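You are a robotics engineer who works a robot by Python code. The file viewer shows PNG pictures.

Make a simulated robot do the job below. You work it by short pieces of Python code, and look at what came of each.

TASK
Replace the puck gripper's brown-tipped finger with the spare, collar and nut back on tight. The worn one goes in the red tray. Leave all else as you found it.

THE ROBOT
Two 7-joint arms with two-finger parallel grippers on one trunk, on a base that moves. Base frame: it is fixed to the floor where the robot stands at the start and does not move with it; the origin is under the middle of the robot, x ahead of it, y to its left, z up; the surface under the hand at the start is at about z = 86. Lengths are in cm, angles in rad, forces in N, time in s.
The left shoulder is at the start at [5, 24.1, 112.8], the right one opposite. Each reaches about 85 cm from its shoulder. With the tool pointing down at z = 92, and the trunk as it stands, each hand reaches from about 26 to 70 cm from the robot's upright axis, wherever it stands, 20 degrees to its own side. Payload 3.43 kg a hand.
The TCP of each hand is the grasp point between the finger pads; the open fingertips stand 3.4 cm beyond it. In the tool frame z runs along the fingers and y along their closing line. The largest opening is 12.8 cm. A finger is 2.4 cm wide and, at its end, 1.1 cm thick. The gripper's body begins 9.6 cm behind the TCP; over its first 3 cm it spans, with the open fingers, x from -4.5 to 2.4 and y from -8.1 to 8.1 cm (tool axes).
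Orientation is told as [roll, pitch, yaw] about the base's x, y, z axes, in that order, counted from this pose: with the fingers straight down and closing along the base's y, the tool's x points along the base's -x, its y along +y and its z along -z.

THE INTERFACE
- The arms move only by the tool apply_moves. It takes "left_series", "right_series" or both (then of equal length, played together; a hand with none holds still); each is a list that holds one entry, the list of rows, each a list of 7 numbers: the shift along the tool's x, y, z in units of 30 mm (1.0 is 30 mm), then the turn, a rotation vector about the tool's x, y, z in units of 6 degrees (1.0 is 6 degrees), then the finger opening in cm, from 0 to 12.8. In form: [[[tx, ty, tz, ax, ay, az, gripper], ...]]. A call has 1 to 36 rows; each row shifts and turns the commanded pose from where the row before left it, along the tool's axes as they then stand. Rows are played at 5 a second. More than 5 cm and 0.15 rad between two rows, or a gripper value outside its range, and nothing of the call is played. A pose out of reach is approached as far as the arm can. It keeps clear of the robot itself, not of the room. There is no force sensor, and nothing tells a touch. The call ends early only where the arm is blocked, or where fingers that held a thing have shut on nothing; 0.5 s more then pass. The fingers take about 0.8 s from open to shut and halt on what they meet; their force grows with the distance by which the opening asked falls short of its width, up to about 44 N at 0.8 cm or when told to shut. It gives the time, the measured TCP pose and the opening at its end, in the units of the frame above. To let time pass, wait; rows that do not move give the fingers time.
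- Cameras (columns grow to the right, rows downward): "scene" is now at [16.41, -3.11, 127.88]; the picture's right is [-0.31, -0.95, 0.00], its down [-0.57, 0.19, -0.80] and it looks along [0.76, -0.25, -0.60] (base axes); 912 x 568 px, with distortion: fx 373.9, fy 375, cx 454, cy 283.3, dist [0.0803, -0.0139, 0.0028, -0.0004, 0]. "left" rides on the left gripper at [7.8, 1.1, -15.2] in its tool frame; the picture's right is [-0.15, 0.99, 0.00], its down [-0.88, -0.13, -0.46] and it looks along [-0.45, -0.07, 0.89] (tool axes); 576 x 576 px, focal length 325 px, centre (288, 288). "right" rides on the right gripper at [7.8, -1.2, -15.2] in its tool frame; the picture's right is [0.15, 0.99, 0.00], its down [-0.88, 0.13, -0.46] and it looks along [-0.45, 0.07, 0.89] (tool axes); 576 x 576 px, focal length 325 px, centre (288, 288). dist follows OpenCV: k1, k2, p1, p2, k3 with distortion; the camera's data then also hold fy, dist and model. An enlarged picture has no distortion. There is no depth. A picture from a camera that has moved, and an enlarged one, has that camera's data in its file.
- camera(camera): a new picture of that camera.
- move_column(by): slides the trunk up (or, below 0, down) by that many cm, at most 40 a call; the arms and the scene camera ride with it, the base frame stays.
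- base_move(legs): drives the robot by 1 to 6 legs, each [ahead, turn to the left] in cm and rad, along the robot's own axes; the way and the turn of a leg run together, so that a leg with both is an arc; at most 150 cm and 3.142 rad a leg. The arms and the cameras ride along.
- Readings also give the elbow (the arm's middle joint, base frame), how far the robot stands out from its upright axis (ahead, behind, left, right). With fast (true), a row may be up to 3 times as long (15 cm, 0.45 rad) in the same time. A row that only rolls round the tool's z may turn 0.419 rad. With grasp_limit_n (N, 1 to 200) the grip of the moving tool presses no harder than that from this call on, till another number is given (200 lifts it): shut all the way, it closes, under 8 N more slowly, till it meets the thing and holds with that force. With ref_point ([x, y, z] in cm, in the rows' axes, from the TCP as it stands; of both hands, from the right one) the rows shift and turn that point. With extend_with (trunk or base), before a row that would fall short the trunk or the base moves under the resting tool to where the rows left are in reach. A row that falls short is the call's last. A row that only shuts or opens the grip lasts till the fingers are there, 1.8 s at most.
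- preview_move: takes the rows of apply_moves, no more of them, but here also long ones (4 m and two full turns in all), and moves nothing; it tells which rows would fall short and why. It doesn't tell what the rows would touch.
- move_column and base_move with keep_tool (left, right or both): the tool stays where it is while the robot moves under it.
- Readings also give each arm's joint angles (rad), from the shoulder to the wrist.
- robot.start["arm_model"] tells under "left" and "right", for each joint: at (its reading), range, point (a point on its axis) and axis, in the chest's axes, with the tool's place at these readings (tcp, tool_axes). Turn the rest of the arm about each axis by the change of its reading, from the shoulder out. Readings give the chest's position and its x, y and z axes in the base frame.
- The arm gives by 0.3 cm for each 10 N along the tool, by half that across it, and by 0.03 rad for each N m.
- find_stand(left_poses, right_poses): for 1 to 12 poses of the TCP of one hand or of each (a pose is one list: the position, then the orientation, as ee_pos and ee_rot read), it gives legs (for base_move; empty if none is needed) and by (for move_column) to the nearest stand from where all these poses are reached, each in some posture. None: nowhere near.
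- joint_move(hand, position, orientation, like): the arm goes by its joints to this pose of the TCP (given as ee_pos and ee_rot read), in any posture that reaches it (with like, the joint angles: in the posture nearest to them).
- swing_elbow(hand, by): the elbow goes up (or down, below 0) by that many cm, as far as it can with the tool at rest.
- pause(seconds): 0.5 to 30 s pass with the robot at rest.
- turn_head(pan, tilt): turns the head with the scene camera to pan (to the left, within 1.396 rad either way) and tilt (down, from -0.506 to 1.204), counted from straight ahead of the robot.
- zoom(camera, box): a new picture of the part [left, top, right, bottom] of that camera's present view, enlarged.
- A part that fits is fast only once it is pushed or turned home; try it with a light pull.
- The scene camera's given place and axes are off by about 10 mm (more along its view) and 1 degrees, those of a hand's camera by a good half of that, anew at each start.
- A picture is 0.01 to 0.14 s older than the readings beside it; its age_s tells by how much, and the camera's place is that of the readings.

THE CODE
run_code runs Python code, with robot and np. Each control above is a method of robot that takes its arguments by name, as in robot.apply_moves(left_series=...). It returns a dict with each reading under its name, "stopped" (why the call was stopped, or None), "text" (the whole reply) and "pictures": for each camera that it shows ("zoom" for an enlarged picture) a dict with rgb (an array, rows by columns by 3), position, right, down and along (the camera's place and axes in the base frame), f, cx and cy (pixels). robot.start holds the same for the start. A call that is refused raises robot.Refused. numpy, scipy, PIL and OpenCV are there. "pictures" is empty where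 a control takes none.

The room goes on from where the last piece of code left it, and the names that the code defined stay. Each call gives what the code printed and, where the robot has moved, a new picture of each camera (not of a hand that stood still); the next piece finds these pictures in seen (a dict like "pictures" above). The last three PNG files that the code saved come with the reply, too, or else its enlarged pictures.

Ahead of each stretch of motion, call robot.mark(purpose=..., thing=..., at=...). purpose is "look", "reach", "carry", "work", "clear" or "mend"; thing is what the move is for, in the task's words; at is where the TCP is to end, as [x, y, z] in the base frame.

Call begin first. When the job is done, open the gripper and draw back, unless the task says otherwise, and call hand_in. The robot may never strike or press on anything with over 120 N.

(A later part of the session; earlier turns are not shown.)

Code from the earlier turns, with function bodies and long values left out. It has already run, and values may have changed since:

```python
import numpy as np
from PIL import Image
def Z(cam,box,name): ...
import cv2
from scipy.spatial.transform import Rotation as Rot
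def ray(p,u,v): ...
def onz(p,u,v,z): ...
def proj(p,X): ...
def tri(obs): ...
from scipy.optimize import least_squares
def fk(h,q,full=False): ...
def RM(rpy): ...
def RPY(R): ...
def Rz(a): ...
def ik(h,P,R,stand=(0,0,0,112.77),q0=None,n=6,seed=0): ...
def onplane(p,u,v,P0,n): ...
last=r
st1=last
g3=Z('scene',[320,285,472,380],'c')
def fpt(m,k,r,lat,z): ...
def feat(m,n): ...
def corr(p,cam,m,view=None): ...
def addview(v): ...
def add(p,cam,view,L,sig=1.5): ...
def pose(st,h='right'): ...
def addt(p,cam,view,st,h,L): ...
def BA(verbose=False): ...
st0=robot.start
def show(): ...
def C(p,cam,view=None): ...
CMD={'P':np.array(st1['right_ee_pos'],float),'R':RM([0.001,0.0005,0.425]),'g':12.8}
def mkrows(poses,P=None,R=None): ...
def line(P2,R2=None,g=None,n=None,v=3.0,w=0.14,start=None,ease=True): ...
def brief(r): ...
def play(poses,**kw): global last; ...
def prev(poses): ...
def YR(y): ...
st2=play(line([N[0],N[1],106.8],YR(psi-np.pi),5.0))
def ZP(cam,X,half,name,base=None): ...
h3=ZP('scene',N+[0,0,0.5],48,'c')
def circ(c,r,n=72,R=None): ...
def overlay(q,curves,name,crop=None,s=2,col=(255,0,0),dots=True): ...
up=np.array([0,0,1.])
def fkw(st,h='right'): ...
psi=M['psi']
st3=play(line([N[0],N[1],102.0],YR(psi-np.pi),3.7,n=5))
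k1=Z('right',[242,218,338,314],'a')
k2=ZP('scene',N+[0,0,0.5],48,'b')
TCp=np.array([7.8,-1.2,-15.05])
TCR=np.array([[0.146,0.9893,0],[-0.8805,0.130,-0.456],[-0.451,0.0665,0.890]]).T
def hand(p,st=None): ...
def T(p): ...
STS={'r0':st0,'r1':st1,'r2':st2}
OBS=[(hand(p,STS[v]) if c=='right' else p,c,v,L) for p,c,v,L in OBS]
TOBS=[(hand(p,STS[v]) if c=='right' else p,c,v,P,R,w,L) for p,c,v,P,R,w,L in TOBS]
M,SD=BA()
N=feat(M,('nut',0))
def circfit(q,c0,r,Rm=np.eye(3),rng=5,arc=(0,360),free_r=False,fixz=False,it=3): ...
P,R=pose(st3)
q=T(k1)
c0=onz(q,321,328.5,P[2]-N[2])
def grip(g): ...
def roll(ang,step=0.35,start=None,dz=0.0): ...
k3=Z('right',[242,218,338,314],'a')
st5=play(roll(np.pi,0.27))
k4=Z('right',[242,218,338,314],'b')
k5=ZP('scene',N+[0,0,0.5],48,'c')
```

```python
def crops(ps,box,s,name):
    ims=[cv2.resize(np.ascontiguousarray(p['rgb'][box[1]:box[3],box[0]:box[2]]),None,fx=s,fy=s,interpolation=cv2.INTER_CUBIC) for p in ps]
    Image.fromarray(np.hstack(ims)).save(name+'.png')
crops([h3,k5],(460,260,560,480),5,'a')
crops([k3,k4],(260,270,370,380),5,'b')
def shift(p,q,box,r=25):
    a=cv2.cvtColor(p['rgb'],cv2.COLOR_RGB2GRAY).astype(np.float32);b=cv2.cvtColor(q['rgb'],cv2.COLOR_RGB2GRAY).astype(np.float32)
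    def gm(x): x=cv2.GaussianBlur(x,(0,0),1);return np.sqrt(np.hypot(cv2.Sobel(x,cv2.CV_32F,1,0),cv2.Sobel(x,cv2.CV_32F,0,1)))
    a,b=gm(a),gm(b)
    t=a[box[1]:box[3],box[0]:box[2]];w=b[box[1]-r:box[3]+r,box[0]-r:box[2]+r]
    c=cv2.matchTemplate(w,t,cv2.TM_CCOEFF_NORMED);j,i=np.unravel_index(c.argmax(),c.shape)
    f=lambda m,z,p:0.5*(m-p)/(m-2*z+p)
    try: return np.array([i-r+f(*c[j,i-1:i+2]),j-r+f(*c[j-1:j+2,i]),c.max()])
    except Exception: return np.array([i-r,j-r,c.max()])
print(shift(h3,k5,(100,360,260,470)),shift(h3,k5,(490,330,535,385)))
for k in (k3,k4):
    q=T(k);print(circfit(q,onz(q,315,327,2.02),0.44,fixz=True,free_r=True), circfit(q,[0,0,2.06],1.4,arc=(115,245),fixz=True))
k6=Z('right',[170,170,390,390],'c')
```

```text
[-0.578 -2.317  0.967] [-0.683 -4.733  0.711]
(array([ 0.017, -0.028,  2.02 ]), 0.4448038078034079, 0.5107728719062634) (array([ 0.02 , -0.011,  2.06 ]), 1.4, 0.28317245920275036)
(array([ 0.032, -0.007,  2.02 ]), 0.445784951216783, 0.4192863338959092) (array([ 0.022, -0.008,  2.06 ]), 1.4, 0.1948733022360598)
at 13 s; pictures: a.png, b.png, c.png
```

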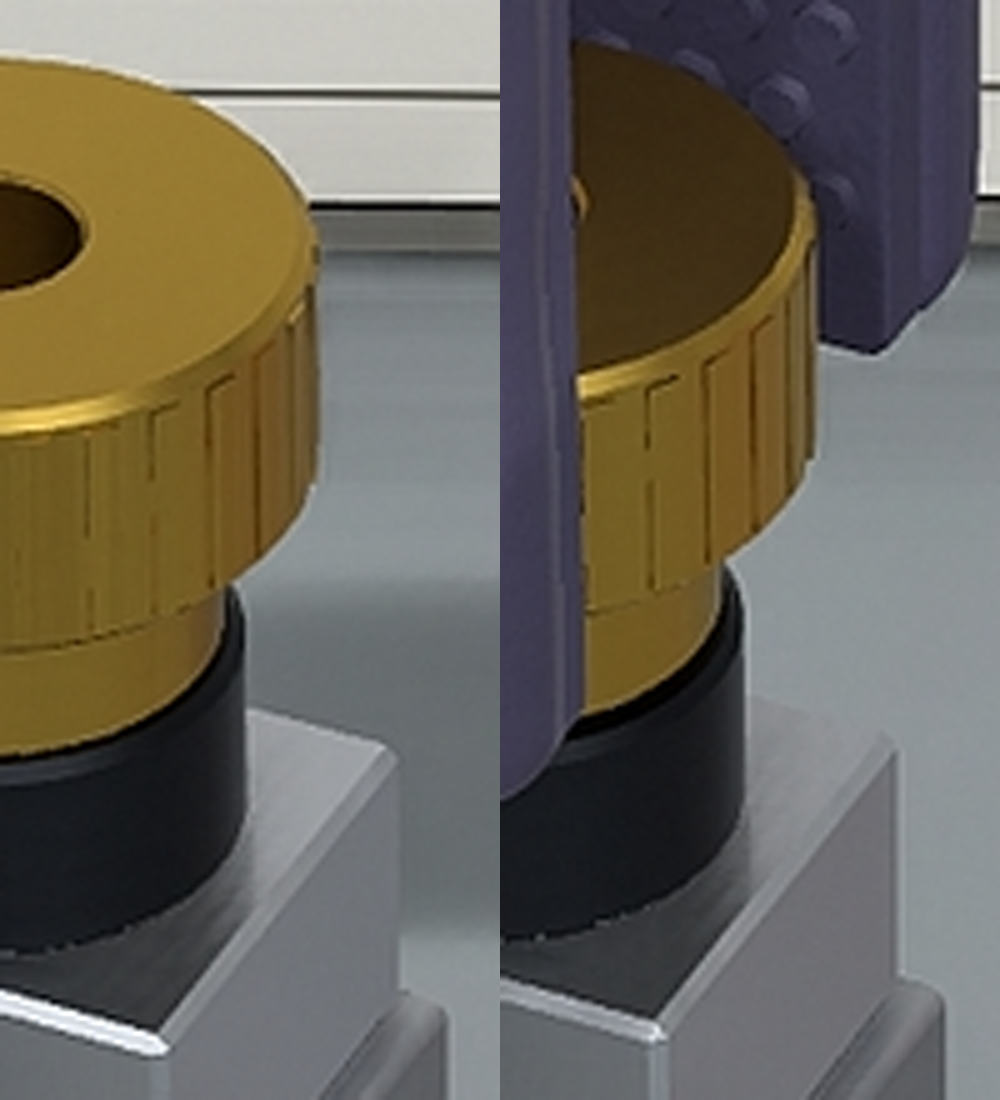

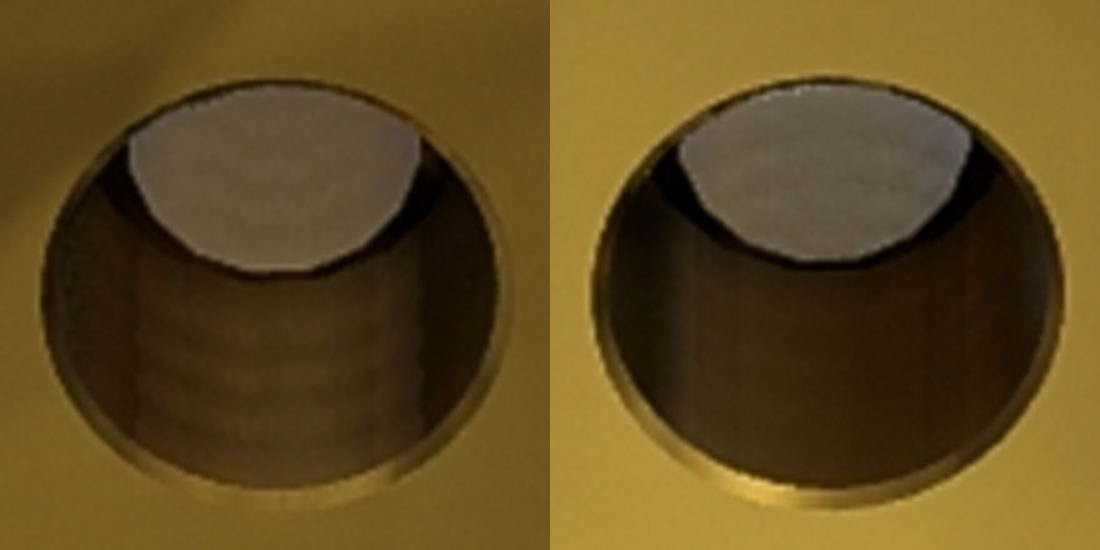

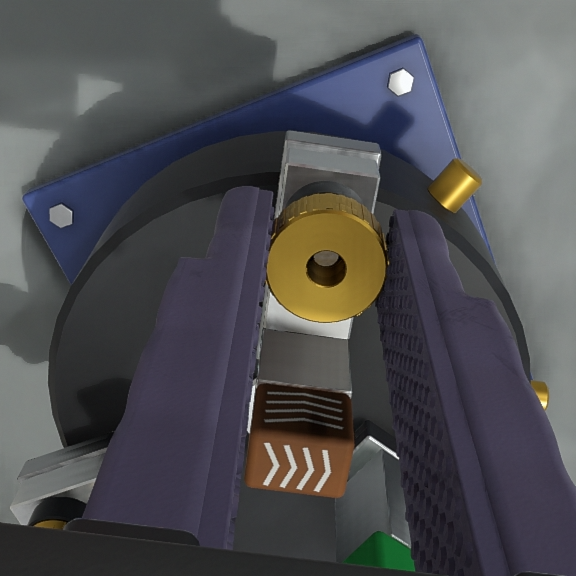

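```python
add(hand(k6,st5),'right','r5',[(('hex',-1,1),400,82),(('hex',-1,-1),61,216)],1.0)
add(hand(k4,st5),'right','r5',[(('knee',0,-1),173,464),(('knee',0,1),366,489),(('endtop',0,-1),224,90),(('endtop',0,1),438,117)])
def stroke(ang,start,dz0=0.,dz1=0.,step=0.41):
    P,R,g=start;s=np.sign(ang);e=0.14;mid=abs(ang)-2*e;n=int(np.ceil(mid/step));out=[]
    P=P+up*dz0;out.append((P,R@Rz(-s*e),g))
    for i in range(1,n+1): out.append((P,R@Rz(-s*(e+mid*i/n)),g))
    out.append((P+up*dz1,R@Rz(-ang),g));return out
def cur(): return (CMD['P'].copy(),CMD['R'].copy(),CMD['g'])
def withg(s,g): return (s[0],s[1],g)
def nutrise(name='a'):
    p=ZP('scene',N+[0,0,0.5],48,name);s0=shift(h3,p,(100,360,260,470));s1=shift(k5,p,(490,300,535,378),r=70)
    return p,(-(s1[1]-4.733)+s0[1])/39.5,s1
def unscrew(back,A=5.5,op=3.35):
    ps=[withg(cur(),op)];ps+=stroke(-A,ps[-1],dz0=back);ps.append(withg(ps[-1],0.));ps+=stroke(A,ps[-1],dz0=0.08,dz1=0.23)
    return ps
ps=unscrew(0.1);print(len(ps));prev(ps)
turned=np.pi
st=play(ps);turned+=5.5
p,rise,s1=nutrise();print('turns',turned/2/np.pi,'rise',rise,s1)
k=Z('right',[242,218,338,314],'b')
```

```text
32
every row is in reach
t 20.9 stopped None pos [ 52.1  -16.51 102.24] rot [0.001, -0.003, 0.688] grip 2.63 | meas-cmd [ 0.195  0.039 -0.17 ] [ 0.003 -0.002  0.   ] q [2.046, 1.227, -1.721, 1.859, -1.332, 1.806, -2.754] elbow [36.41, -41.2, 118.27] chest [-0.01, -0.01, 112.84]
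turns 1.3753521870054244 rise 0.1496259344952016 [ 2.172 -1.368  0.745]
at 21 s; pictures: scene, a.png, b.png
```

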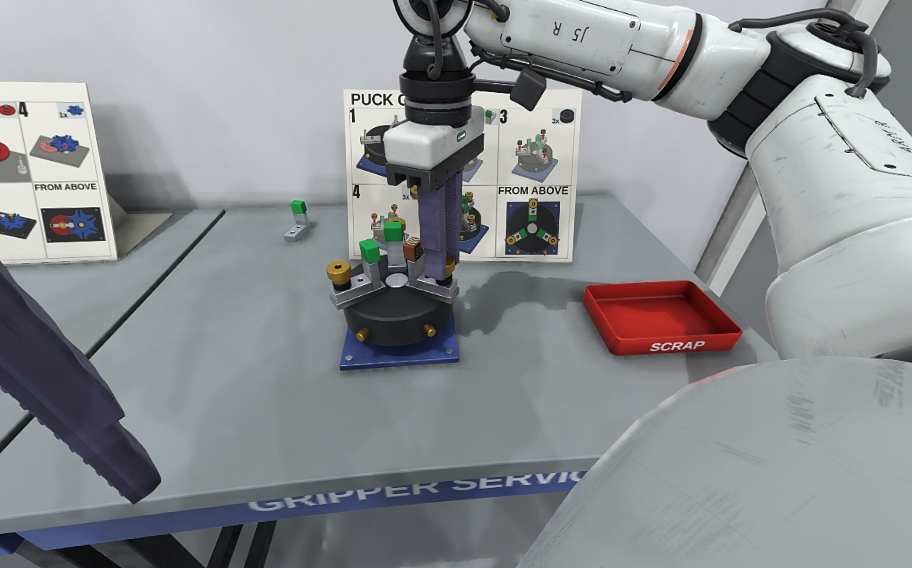

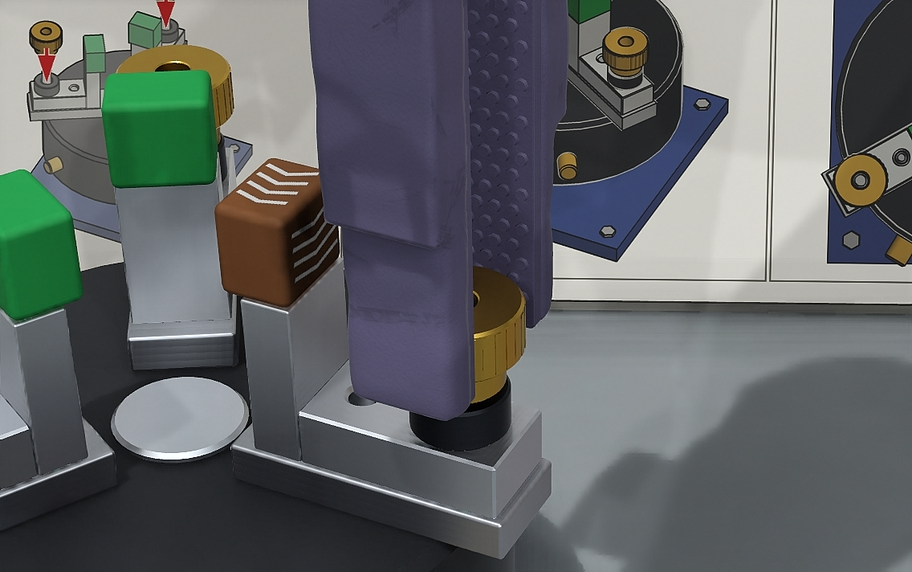

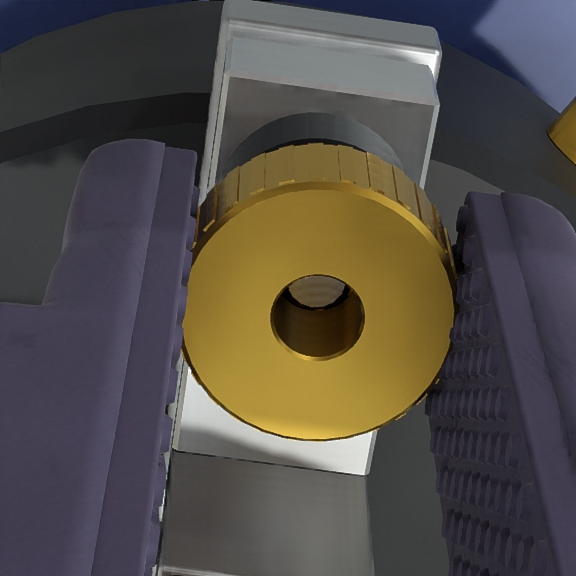

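```python
def unscrew(back,A=5.5,op=3.35,dxy=(0,0)):
    ps=[withg(cur(),op)];s=(ps[-1][0]+[dxy[0],dxy[1],0],ps[-1][1],op)
    ps+=stroke(-A,s,dz0=back);ps.append(withg(ps[-1],0.));ps+=stroke(A,ps[-1],dz0=0.08,dz1=0.23)
    return ps
st=play(unscrew(-0.25,dxy=(0.03,-0.04)));turned+=5.5
p,rise,s1=nutrise();print('turns',turned/2/np.pi,'rise',rise,s1)
k=Z('right',[242,218,338,314],'b')
```

```text
t 28.7 stopped None pos [ 51.96 -16.61 102.32] rot [0.002, 0.002, 0.686] grip 2.68 | meas-cmd [ 0.025 -0.021 -0.15 ] [ 0.     0.003 -0.002] q [2.044, 1.222, -1.716, 1.852, -1.328, 1.815, -2.752] elbow [36.47, -41.22, 118.1] chest [0.02, -0.01, 112.8]
turns 2.2507043740108488 rise 0.28517225321033335 [ 0.004 -8.289  0.789]
at 29 s; pictures: scene, a.png, b.png
```

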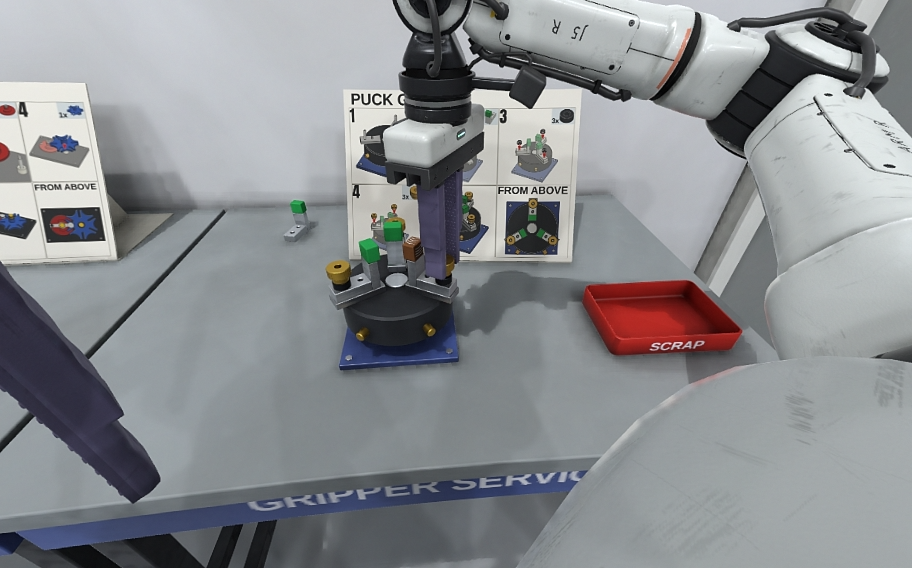

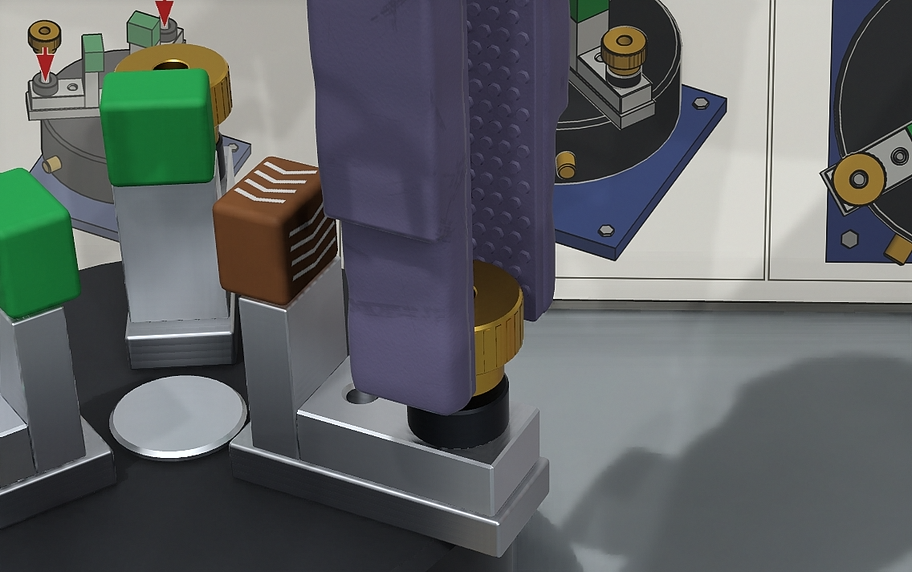

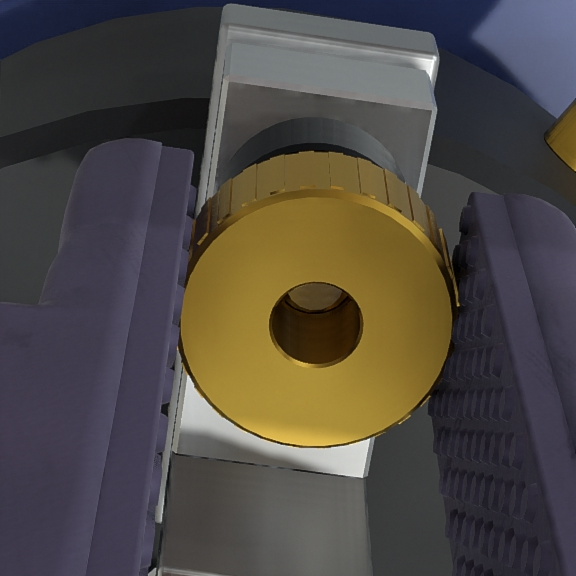

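```python
for i in range(3):
    st=play(unscrew(-0.2));turned+=5.5
    p,rise,s1=nutrise();ex=turned/2/np.pi*0.125;print('turns',turned/2/np.pi,'rise',rise,'expected',ex,s1)
    if abs(rise-ex)>0.07 or s1[2]<0.5: break
k=Z('right',[242,218,338,314],'b')
```

```text
t 36.7 stopped None pos [ 51.97 -16.51 102.36] rot [0.001, 0.0, 0.69] grip 2.6 | meas-cmd [ 0.035  0.079 -0.22 ] [0.001 0.001 0.002] q [2.023, 1.227, -1.688, 1.855, -1.333, 1.822, -2.756] elbow [36.47, -41.01, 118.11] chest [0.05, 0.02, 112.83]
turns 3.126056561016273 rise 0.36359556049938446 expected 0.39075707012703415 [  1.876 -10.706   0.805]
t 44.8 stopped None pos [ 51.88 -16.57 102.56] rot [-0.001, 0.001, 0.69] grip 2.68 | meas-cmd [-0.055  0.019 -0.13 ] [-0.001  0.     0.002] q [2.032, 1.222, -1.691, 1.85, -1.33, 1.827, -2.754] elbow [36.35, -41.44, 118.4] chest [-0.01, -0.01, 112.84]
turns 4.0014087480216975 rise 0.6427396344655677 expected 0.5001760935027122 [  1.137 -20.871   0.762]
at 45 s; pictures: scene, right, a.png, b.png
```

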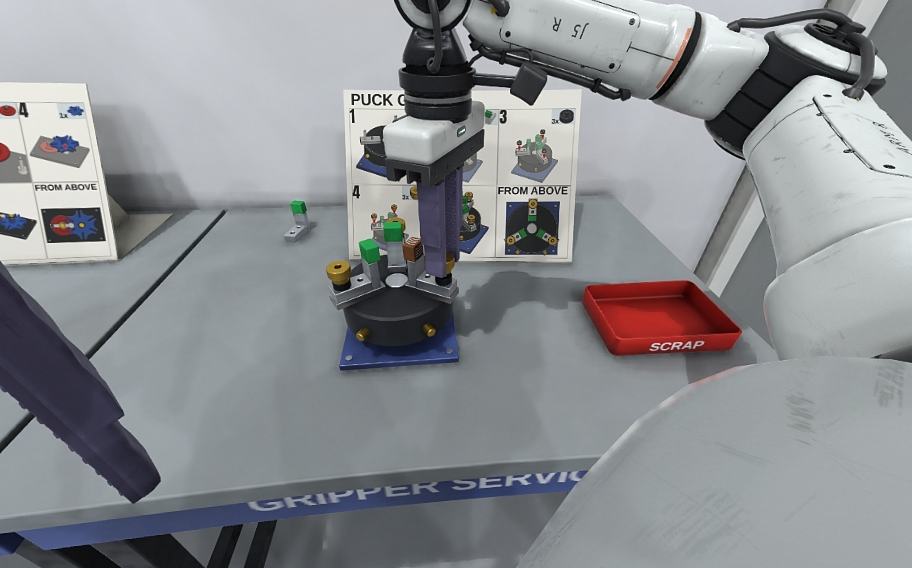

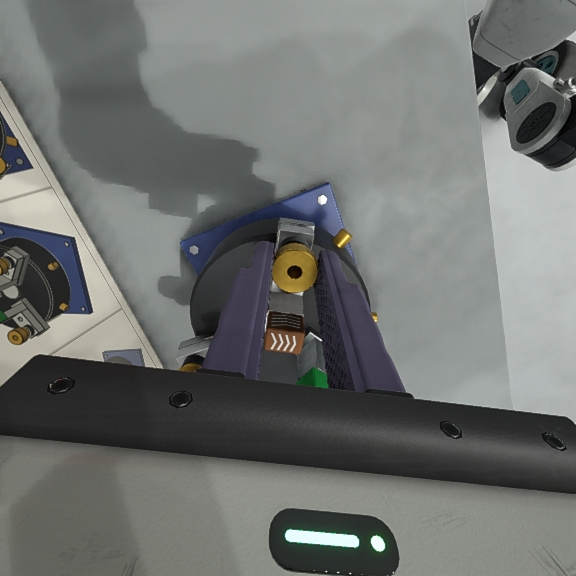

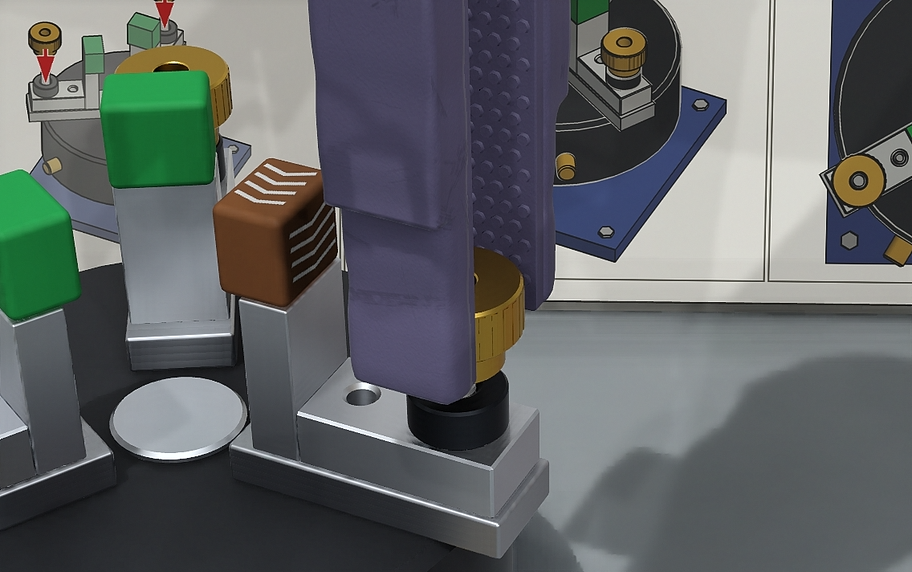

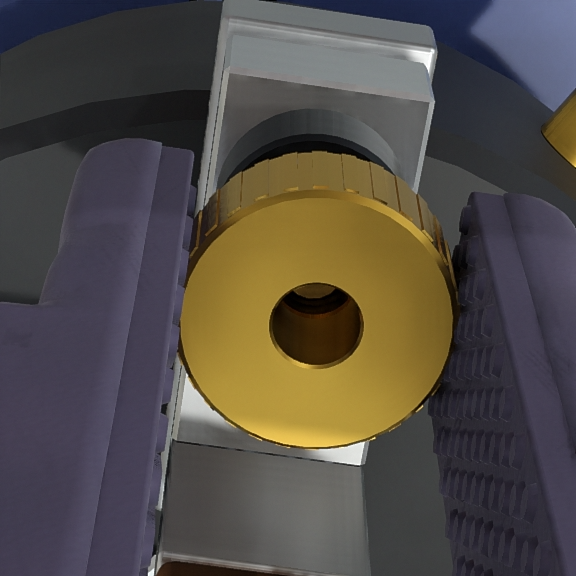

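```python
st6=last;k7=k;p7=p;CMD_free=cur()
robot.mark(purpose='carry',thing='nut',at=[44.5,-24.5,90.1])
P=CMD['P'].copy()
st=play(line(P+[0,0,0.45],n=2,ease=False))
print('rise',st['right_ee_pos'][2]-st6['right_ee_pos'][2])
assert st['right_ee_pos'][2]-st6['right_ee_pos'][2]>0.25
st7=play(line(P+[0,0,2.4],n=3))
k8=Z('right',[242,200,338,296],'a');k9=Z('right',[242,218,338,314],'b');p8=ZP('scene',N+[0,0,0.5],48,'c')
M,SD=BA(True);show()
a_=M['psi']-np.pi/3;nx=Rz(a_)[:,0];cc=np.array([M['cx'],M['cy'],86])
q=C(g3,'scene','s1');print([Rz(a_).T@(onplane(q,u,v,cc-8*nx,nx)-cc) for u,v in [(120,510),(830,462),(118,483),(829,435),(470,487)]])
```

```text
t 45.4 stopped None pos [ 51.87 -16.64 102.96] rot [0.0, 0.0, 0.686] grip 2.68 | meas-cmd [-0.065 -0.051 -0.18 ] [ 0.     0.    -0.002] q [2.039, 1.218, -1.686, 1.847, -1.325, 1.836, -2.751] elbow [36.39, -41.26, 118.16] chest [0.0, -0.01, 112.83]
rise 0.3999999999999915
t 46.4 stopped None pos [ 51.85 -16.56 105.19] rot [0.0, -0.002, 0.686] grip 2.68 | meas-cmd [-0.085  0.029  0.1  ] [ 0.001 -0.002 -0.002] q [2.103, 1.196, -1.705, 1.813, -1.29, 1.871, -2.754] elbow [36.36, -40.45, 119.56] chest [-0.01, 0.0, 112.82]
s1 ('knee', 0, 1) [-3.411  0.195]
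s1 ('endtop', 1, 1) [ 1.152 -4.116]
s1 ('upout', 1, -1) [-4.846  1.269]
s1 ('upout', 1, 1) [-2.011 -3.709]
s1 ('nut', 2) [-4.117  2.14 ]
s1 ('inbot', 2, 1) [ 2.431 -1.904]
r1 ('endtop', 1, -1) [-3.309 -0.425]
r1 ('endbot', 1, -1) [3.487 1.509]
r1 ('inbot', 1, -1) [-1.186 -3.799]
r1 ('cap',) [-5.48   0.833]
r2 ('pin', 0) [-0.156 -3.215]
r5 ('endtop', 0, -1) [ 2.162 -2.48 ]
tip r0 1 -1 [1.67  1.464]
tip r0 -1 -1 [ 1.988 -5.724]
tip r0 1 1 [-1.423 -3.331]
tip r0 -1 1 [-2.29  -2.031]
tip s0 -1 -1 [-0.463 -2.259]
tip s0 1 -1 [0.595 0.8  ]
tip s0 1 1 [-1.984  0.955]
tip s0 1 -1 [4.473 3.524]
tip s1 -1 -1 [-2.899 -2.496]
tip s1 1 -1 [-0.482 -1.158]
tip s1 1 1 [-2.176 -1.391]
tip s2 1 1 [-0.023 -3.682]
tip s2 -1 1 [ 0.658 -0.842]
tip s2 -1 -1 [ 3.067 -4.202]
tip r3 1 -1 [1.296 2.024]
tip r3 1 1 [-2.492 -1.687]
tip s2 -1 1 [0.39  1.922]
tip s2 -1 -1 [ 0.844 -1.468]
{'cx': (57.711, 0.049), 'cy': (-11.901, 0.041), 'psi': (0.687, 0.002), 'zt': (96.834, 0.072), 'r_end': (8.748, 0.023), 'r_up': (4.014, 0.016), 'r_in': (2.834, 0.018), 'w': (2.327, 0.016), 'hb': (1.377, 0.022), 'hu': (2.633, 0.023), 'r_pin': (5.005, 0.018), 'r_stud': (7.406, 0.023), 'hn': (3.047, 0.022), 'hexd': (6.8, 0.021), 'zhex': (87.165, 0.093), 'hcap': (-2.127, 0.035), 'tipx': (1.167, 0.018), 'tipy': (0.076, 0.022), 'tipz': (3.377, 0.04), 'scene_t0': (0.01, 0.081), 'scene_r0': (-0.003, 0.002), 'scene_t1': (1.266, 0.087), 'scene_r1': (0.008, 0.002), 'scene_t2': (1.934, 0.095), 'scene_r2': (0.014, 0.002), 'right_t0': (-0.244, 0.052), 'right_r0': (0.006, 0.002), 'right_t1': (0.247, 0.057), 'right_r1': (-0.005, 0.002), 'right_t2': (-0.424, 0.084), 'right_r2': (-0.002, 0.002), 'left_t0': (0.206, 0.288), 'left_r0': (0.003, 0.006), 'left_t1': (0.026, 0.285), 'left_r1': (0.001, 0.006), 'left_t2': (0.776, 0.217), 'left_r2':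 (-0.007, 0.005)}
nut [ 51.987 -16.6    99.882]
[array([-8.   ,  7.979,  0.06 ]), array([-8.   , -7.964,  0.131]), array([-8.   ,  7.857,  0.953]), array([-8.   , -7.941,  1.036]), array([-8.   ,  0.191,  0.073])]
at 46 s; pictures: scene, right, a.png, b.png, c.png
```

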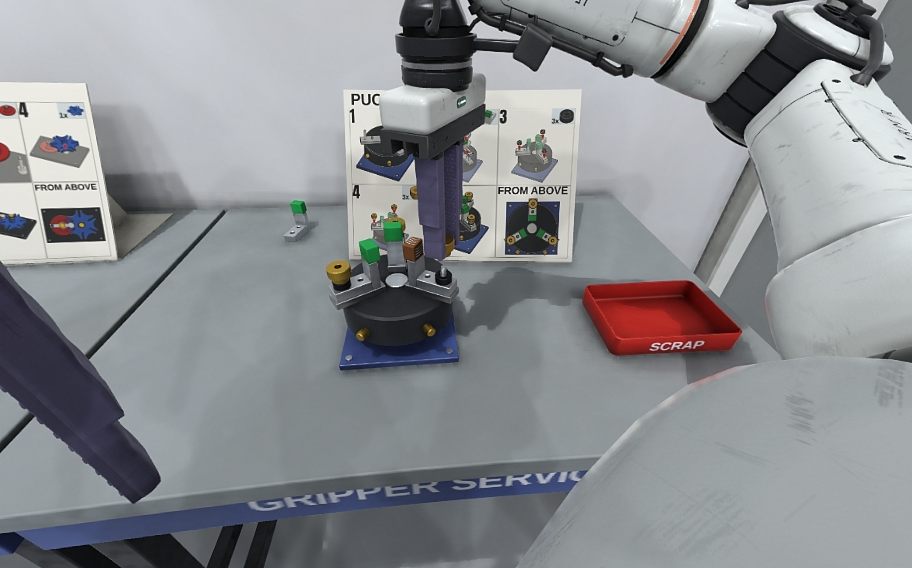

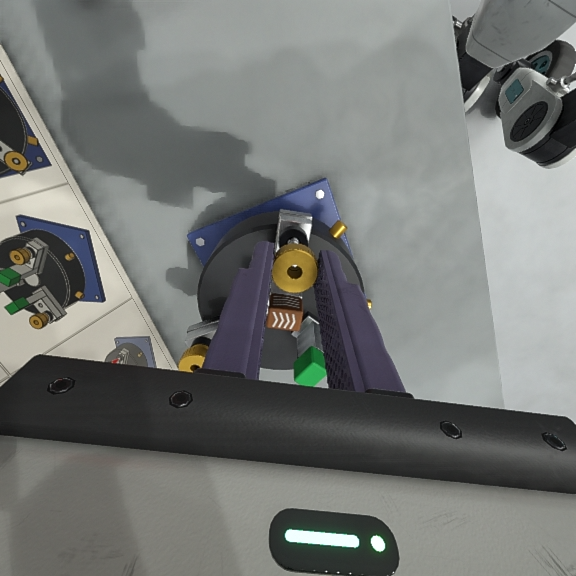

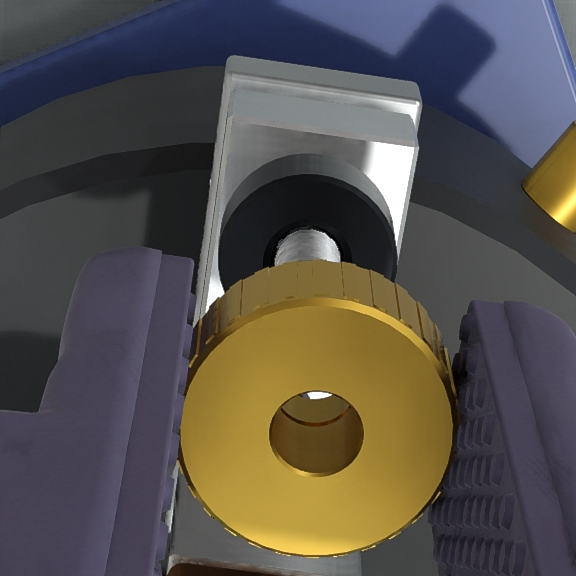

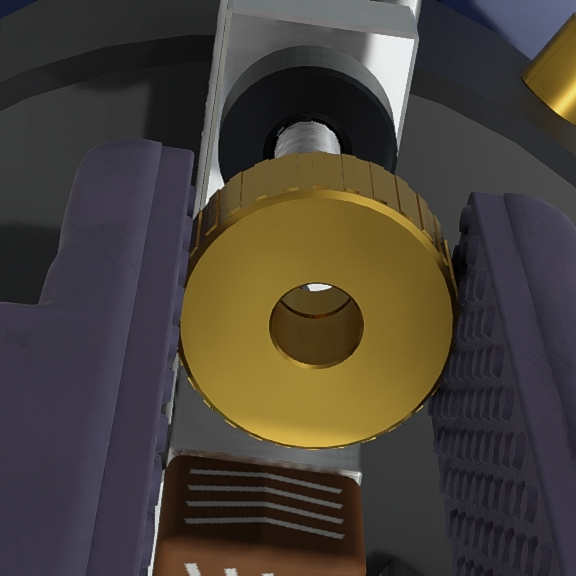

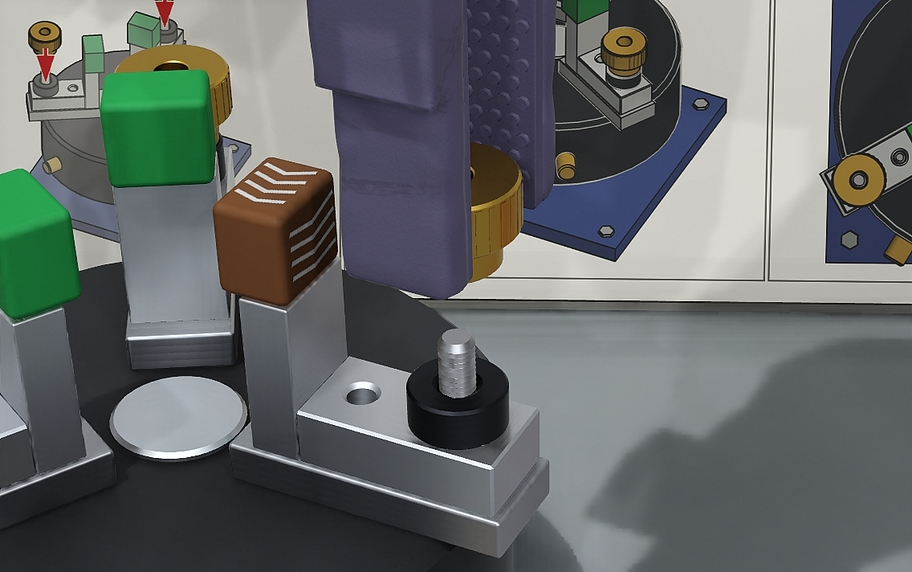

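```python
from math import comb
def bez(ctrl,R2=None,g=None,v=3.6,w=0.14,start=None,n=None,gspan=(0,1),rspan=(0,1)):
    P,R,g0=start if start is not None else cur()
    pts=np.array([P]+[np.array(c,float) for c in ctrl]);k=len(pts)-1
    R2=R if R2 is None else R2;g=g0 if g is None else g
    t=np.linspace(0,1,400);X=sum(comb(k,i)*((1-t)**(k-i)*t**i)[:,None]*pts[i] for i in range(k+1))
    s=np.r_[0,np.cumsum(np.linalg.norm(np.diff(X,axis=0),axis=1))];rv=Rot.from_matrix(R.T@R2).as_rotvec()
    if n is None: n=max(2,int(np.ceil(max(1.5*s[-1]/v,np.linalg.norm(rv)/w/(rspan[1]-rspan[0])))))
    out=[]
    for i in range(1,n+1):
        u=i/n;e=u*u*(3-2*u);f=lambda sp:float(np.clip((u-sp[0])/(sp[1]-sp[0]),0,1))
        out.append((np.array([np.interp(e*s[-1],s,X[:,j]) for j in range(3)]),R@Rot.from_rotvec(rv*f(rspan)).as_matrix(),g0+(g-g0)*f(gspan)))
    return out
NUTP=np.array([44.5,-24.5,90.1]);NUTY=0.3
ps=bez([[NUTP[0],NUTP[1],105.1],[NUTP[0],NUTP[1],97],NUTP],YR(NUTY),rspan=(0,.8),v=3.2)
prev(ps)
st8=play(ps)
k10=Z('right',[242,218,338,314],'a');p10=ZP('scene',NUTP-[0,0,3],48,'b')
```

```text
every row is in reach
t 49.0 stopped None pos [ 44.59 -24.83  90.18] rot [0.007, 0.001, 0.301] grip 2.68 | meas-cmd [ 0.09 -0.33  0.08] [0.006 0.003 0.001] q [1.869, 1.676, -1.819, 2.227, -1.56, 1.628, -2.461] elbow [26.24, -48.71, 111.95] chest [0.01, -0.01, 112.82]
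at 49 s; pictures: scene, right, a.png, b.png
```

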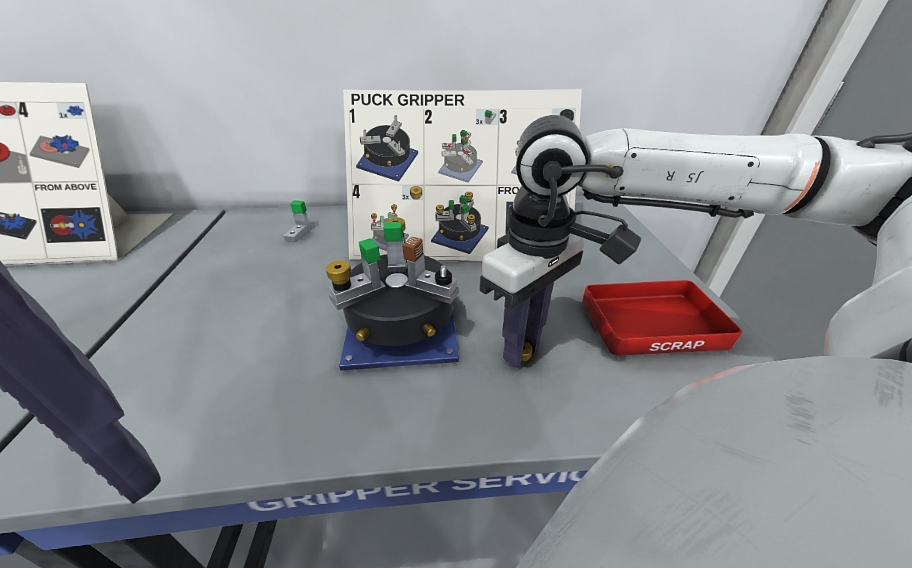

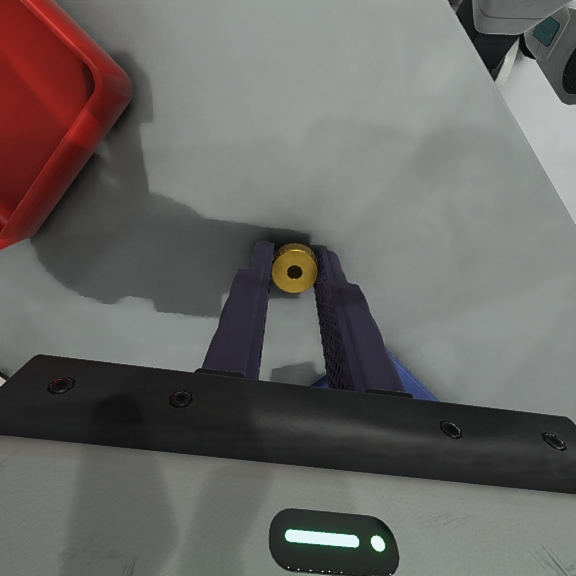

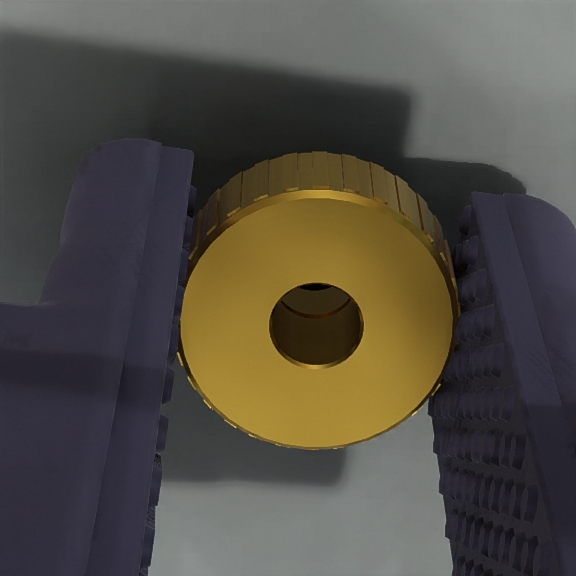

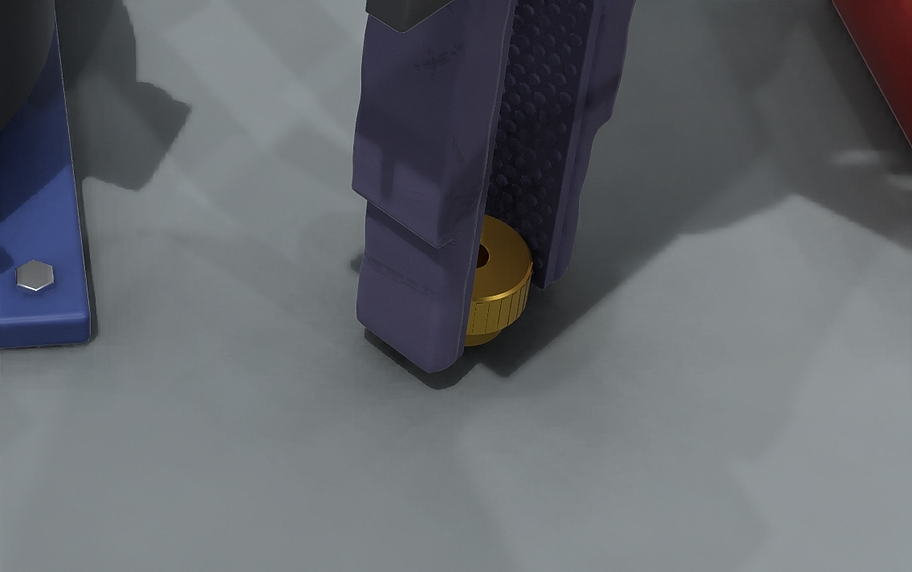

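```python
robot.mark(purpose='clear',thing='nut',at=[44.5,-24.5,96])
st9=play(grip(3.8))
k11=Z('right',[242,218,338,314],'a')
for k in (k10,k11):
    q=T(k);print(circfit(q,onz(q,316,324,2.05),0.444,rng=8,fixz=True))
N=feat(M,('nut',0));psi=M['psi']
SP=np.array([51.99,-16.6,0])
robot.mark(purpose='reach',thing='collar',at=[51.99,-16.6,100.5])
ps=bez([[44.5,-24.5,106],[46,-23,108],SP+[0,0,108],SP+[0,0,104],SP+[0,0,100.5]],YR(psi),3.6,v=3.2,rspan=(0.1,.75))
for x in ps: print(x[0])
st10=play(ps)
k12=Z('right',[242,200,338,296],'b');p12=ZP('scene',N+[0,0,0.5],48,'c')
```

```text
t 49.7 stopped None pos [ 44.57 -24.81  90.15] rot [0.005, 0.001, 0.301] grip 3.78 | meas-cmd [ 0.07 -0.31  0.05] [0.004 0.002 0.001] q [1.869, 1.677, -1.819, 2.227, -1.562, 1.627, -2.461] elbow [26.24, -48.71, 111.95] chest [0.0, -0.01, 112.82]
(array([ 0.041, -0.006,  2.05 ]), 0.444, 0.888065500691914)
(array([ 0.051, -0.007,  2.05 ]), 0.444, 0.9402590690582895)
[ 44.501 -24.499  90.563]
[ 44.508 -24.492  91.852]
[ 44.543 -24.457  93.815]
[ 44.644 -24.353  96.301]
[ 44.891 -24.098  99.143]
[ 45.441 -23.527 102.125]
[ 46.576 -22.337 104.804]
[ 48.426 -20.386 106.22 ]
[ 50.341 -18.356 105.813]
[ 51.553 -17.066 104.118]
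[ 51.939 -16.655 102.249]
[ 51.989 -16.601 100.963]
[ 51.99 -16.6  100.5 ]
t 52.6 stopped None pos [ 52.01 -16.62 100.51] rot [-0.002, 0.004, 0.69] grip 3.5 | meas-cmd [ 0.02 -0.02  0.01] [-0.004  0.002  0.003] q [2.009, 1.236, -1.728, 1.873, -1.356, 1.777, -2.756] elbow [36.36, -41.36, 117.57] chest [0.0, -0.01, 112.82]
at 53 s; pictures: scene, right, a.png, b.png, c.png
```

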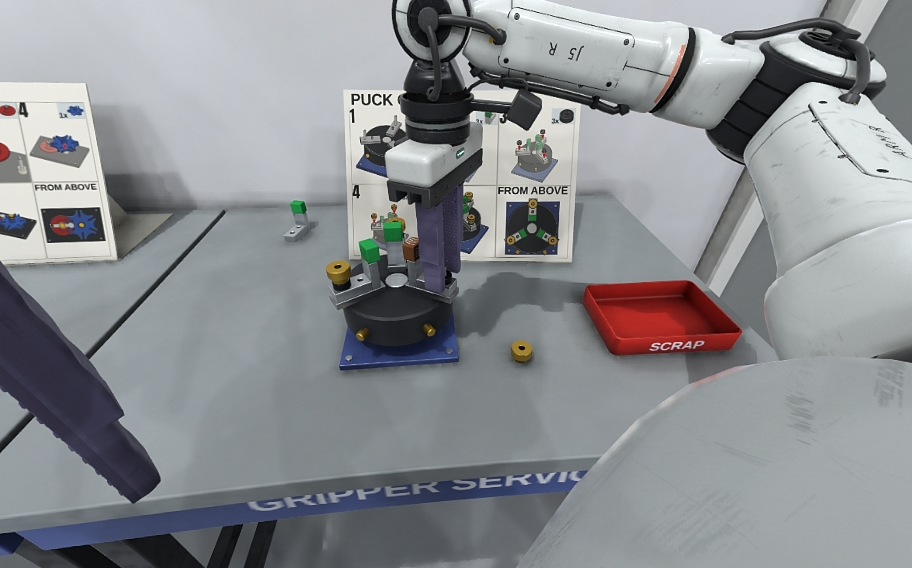

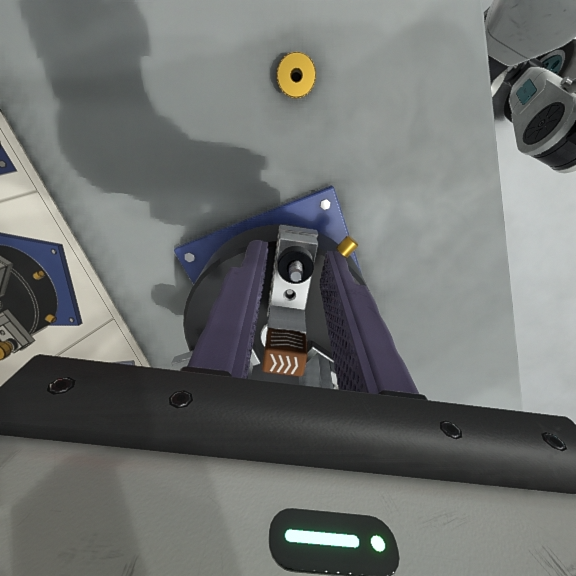

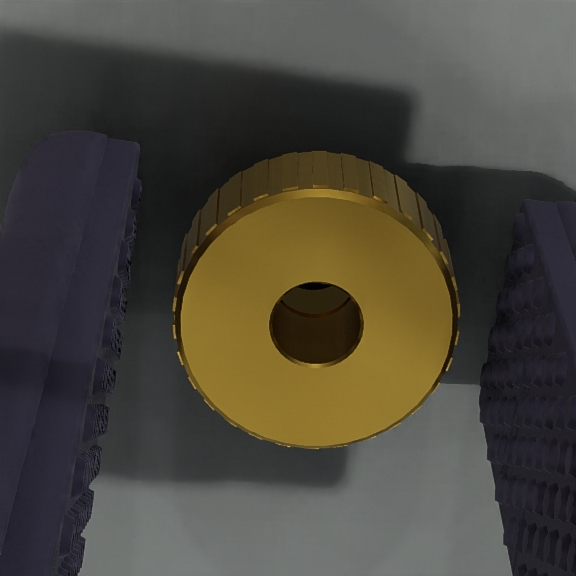

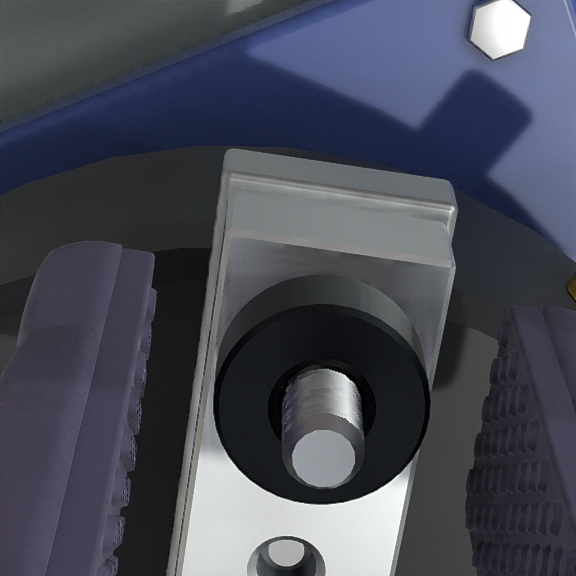

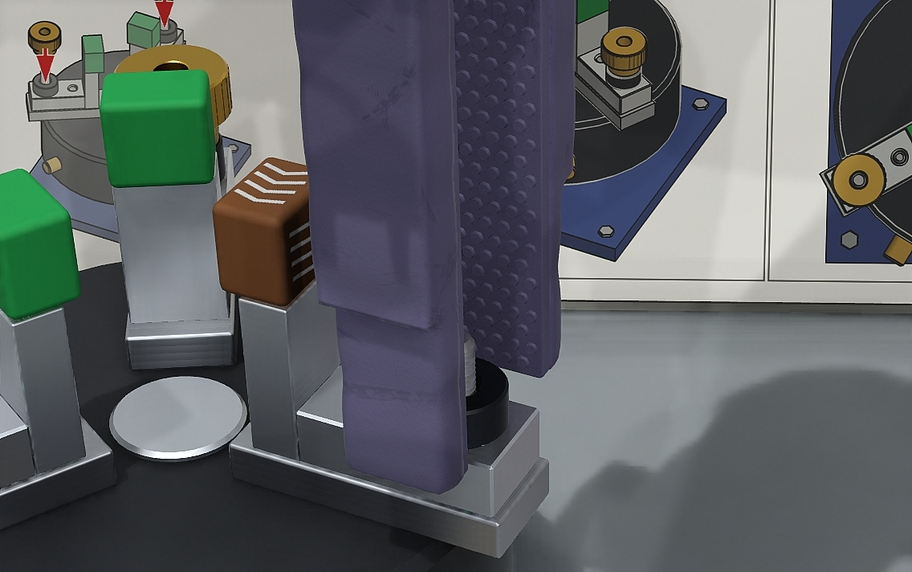

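```python
q=T(k12);P,R=pose(st10)
zc=P[2]-(M['zt']+1.0)
print('collar',circfit(q,onz(q,322,403,zc),1.1,rng=4,arc=(100,260),fixz=True,free_r=True))
print('stud top',circfit(q,onz(q,323,458,P[2]-99.15),0.3,rng=3,fixz=True,free_r=True))
print('tri stud',tri([(C(hand(k12,st10),'right'),323.5,458),(C(p8,'scene','s2'),456,336)]))
k13=Z('right',[242,280,338,376],'a');k14=Z('right',[250,28,346,124],'c')
print('nut on bench',onz(C(hand(k14,st10),'right'),280,282,88.05))
st11=play(grip(0.0))
k15=Z('right',[242,200,338,296],'b')
```

```text
collar (array([0.049, 0.056, 2.676]), 1.0973347021545157, 0.21541787167781984)
stud top (array([0.079, 0.049, 1.36 ]), 0.30028201058359516, 0.2406335107205973)
tri stud (array([ 51.949, -16.6  ,  99.096]), [0.031, 0.031])
nut on bench [ 44.476 -24.732  88.05 ]
t 53.4 stopped None pos [ 52.01 -16.62 100.5 ] rot [-0.002, 0.004, 0.689] grip 2.06 | meas-cmd [ 0.02 -0.02  0.  ] [-0.004  0.002  0.002] q [2.009, 1.236, -1.728, 1.873, -1.356, 1.777, -2.756] elbow [36.36, -41.36, 117.57] chest [0.0, -0.01, 112.82]
at 53 s; pictures: scene, right, a.png, c.png, b.png
```

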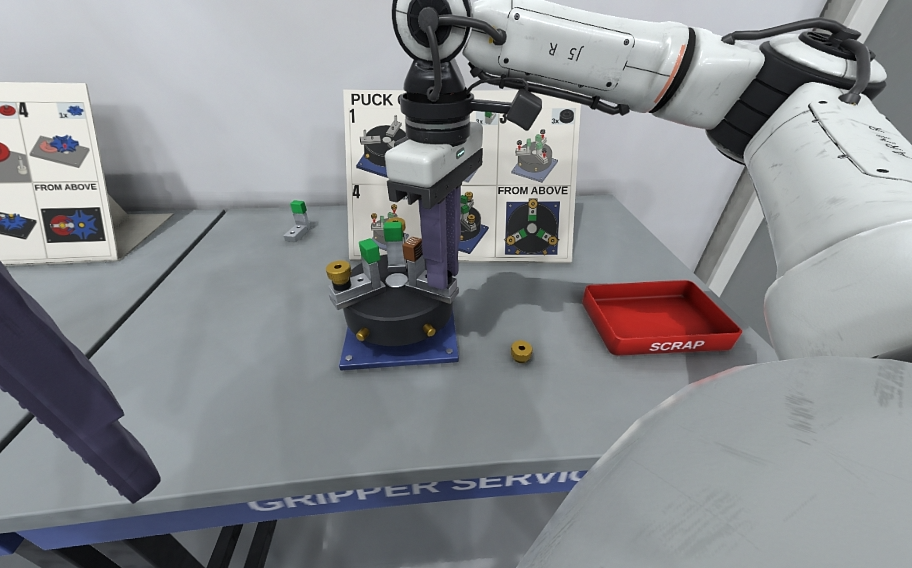

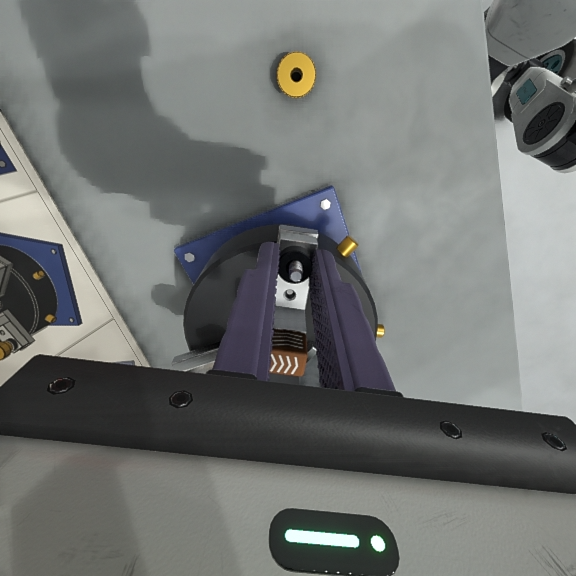

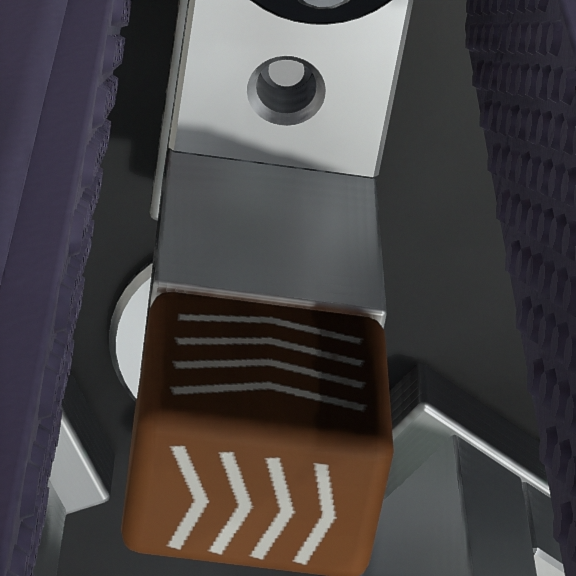

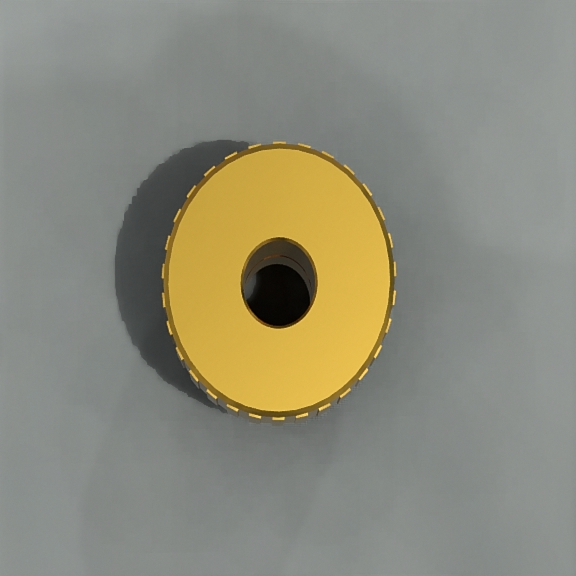

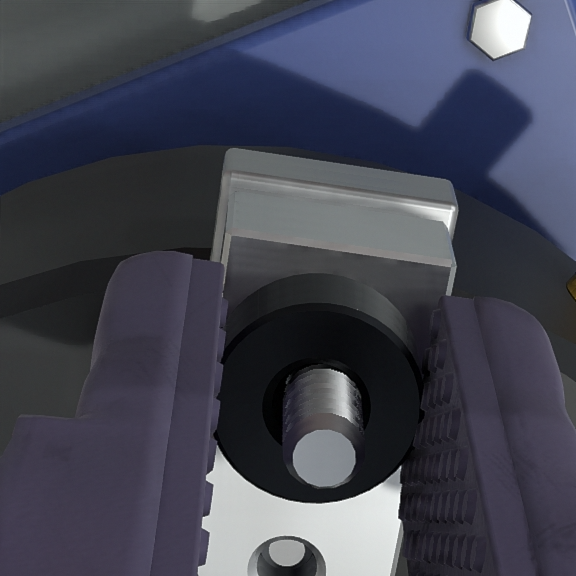

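```python
COLP=np.array([50.3,-27.5,89.72]);COLY=0.3;CMD_col=cur()
robot.mark(purpose='carry',thing='collar',at=COLP.tolist())
P,R,g=cur()
ps=[(P+up*d,R,g) for d in (0.4,1.2,2.3,3.3)]
ps+=bez([P+up*4.8,[COLP[0],COLP[1],106],[COLP[0],COLP[1],98],COLP+up*0.3],YR(COLY),start=ps[-1],rspan=(0.1,.8),v=3.4)
ps.append((COLP,YR(COLY),0.))
st12=play(ps)
k16=Z('right',[242,200,338,296],'a');p16=ZP('scene',COLP-[0,0,3],48,'b');p17=ZP('scene',N+[0,0,0.5],48,'c')
```

```text
t 56.7 stopped None pos [ 50.36 -27.63  89.76] rot [-0.002, 0.007, 0.303] grip 2.06 | meas-cmd [ 0.06 -0.13  0.04] [-0.004  0.006  0.003] q [1.813, 1.606, -1.792, 1.983, -1.567, 1.599, -2.641] elbow [28.39, -47.83, 112.52] chest [0.01, -0.01, 112.82]
at 57 s; pictures: scene, right, a.png, b.png, c.png
```

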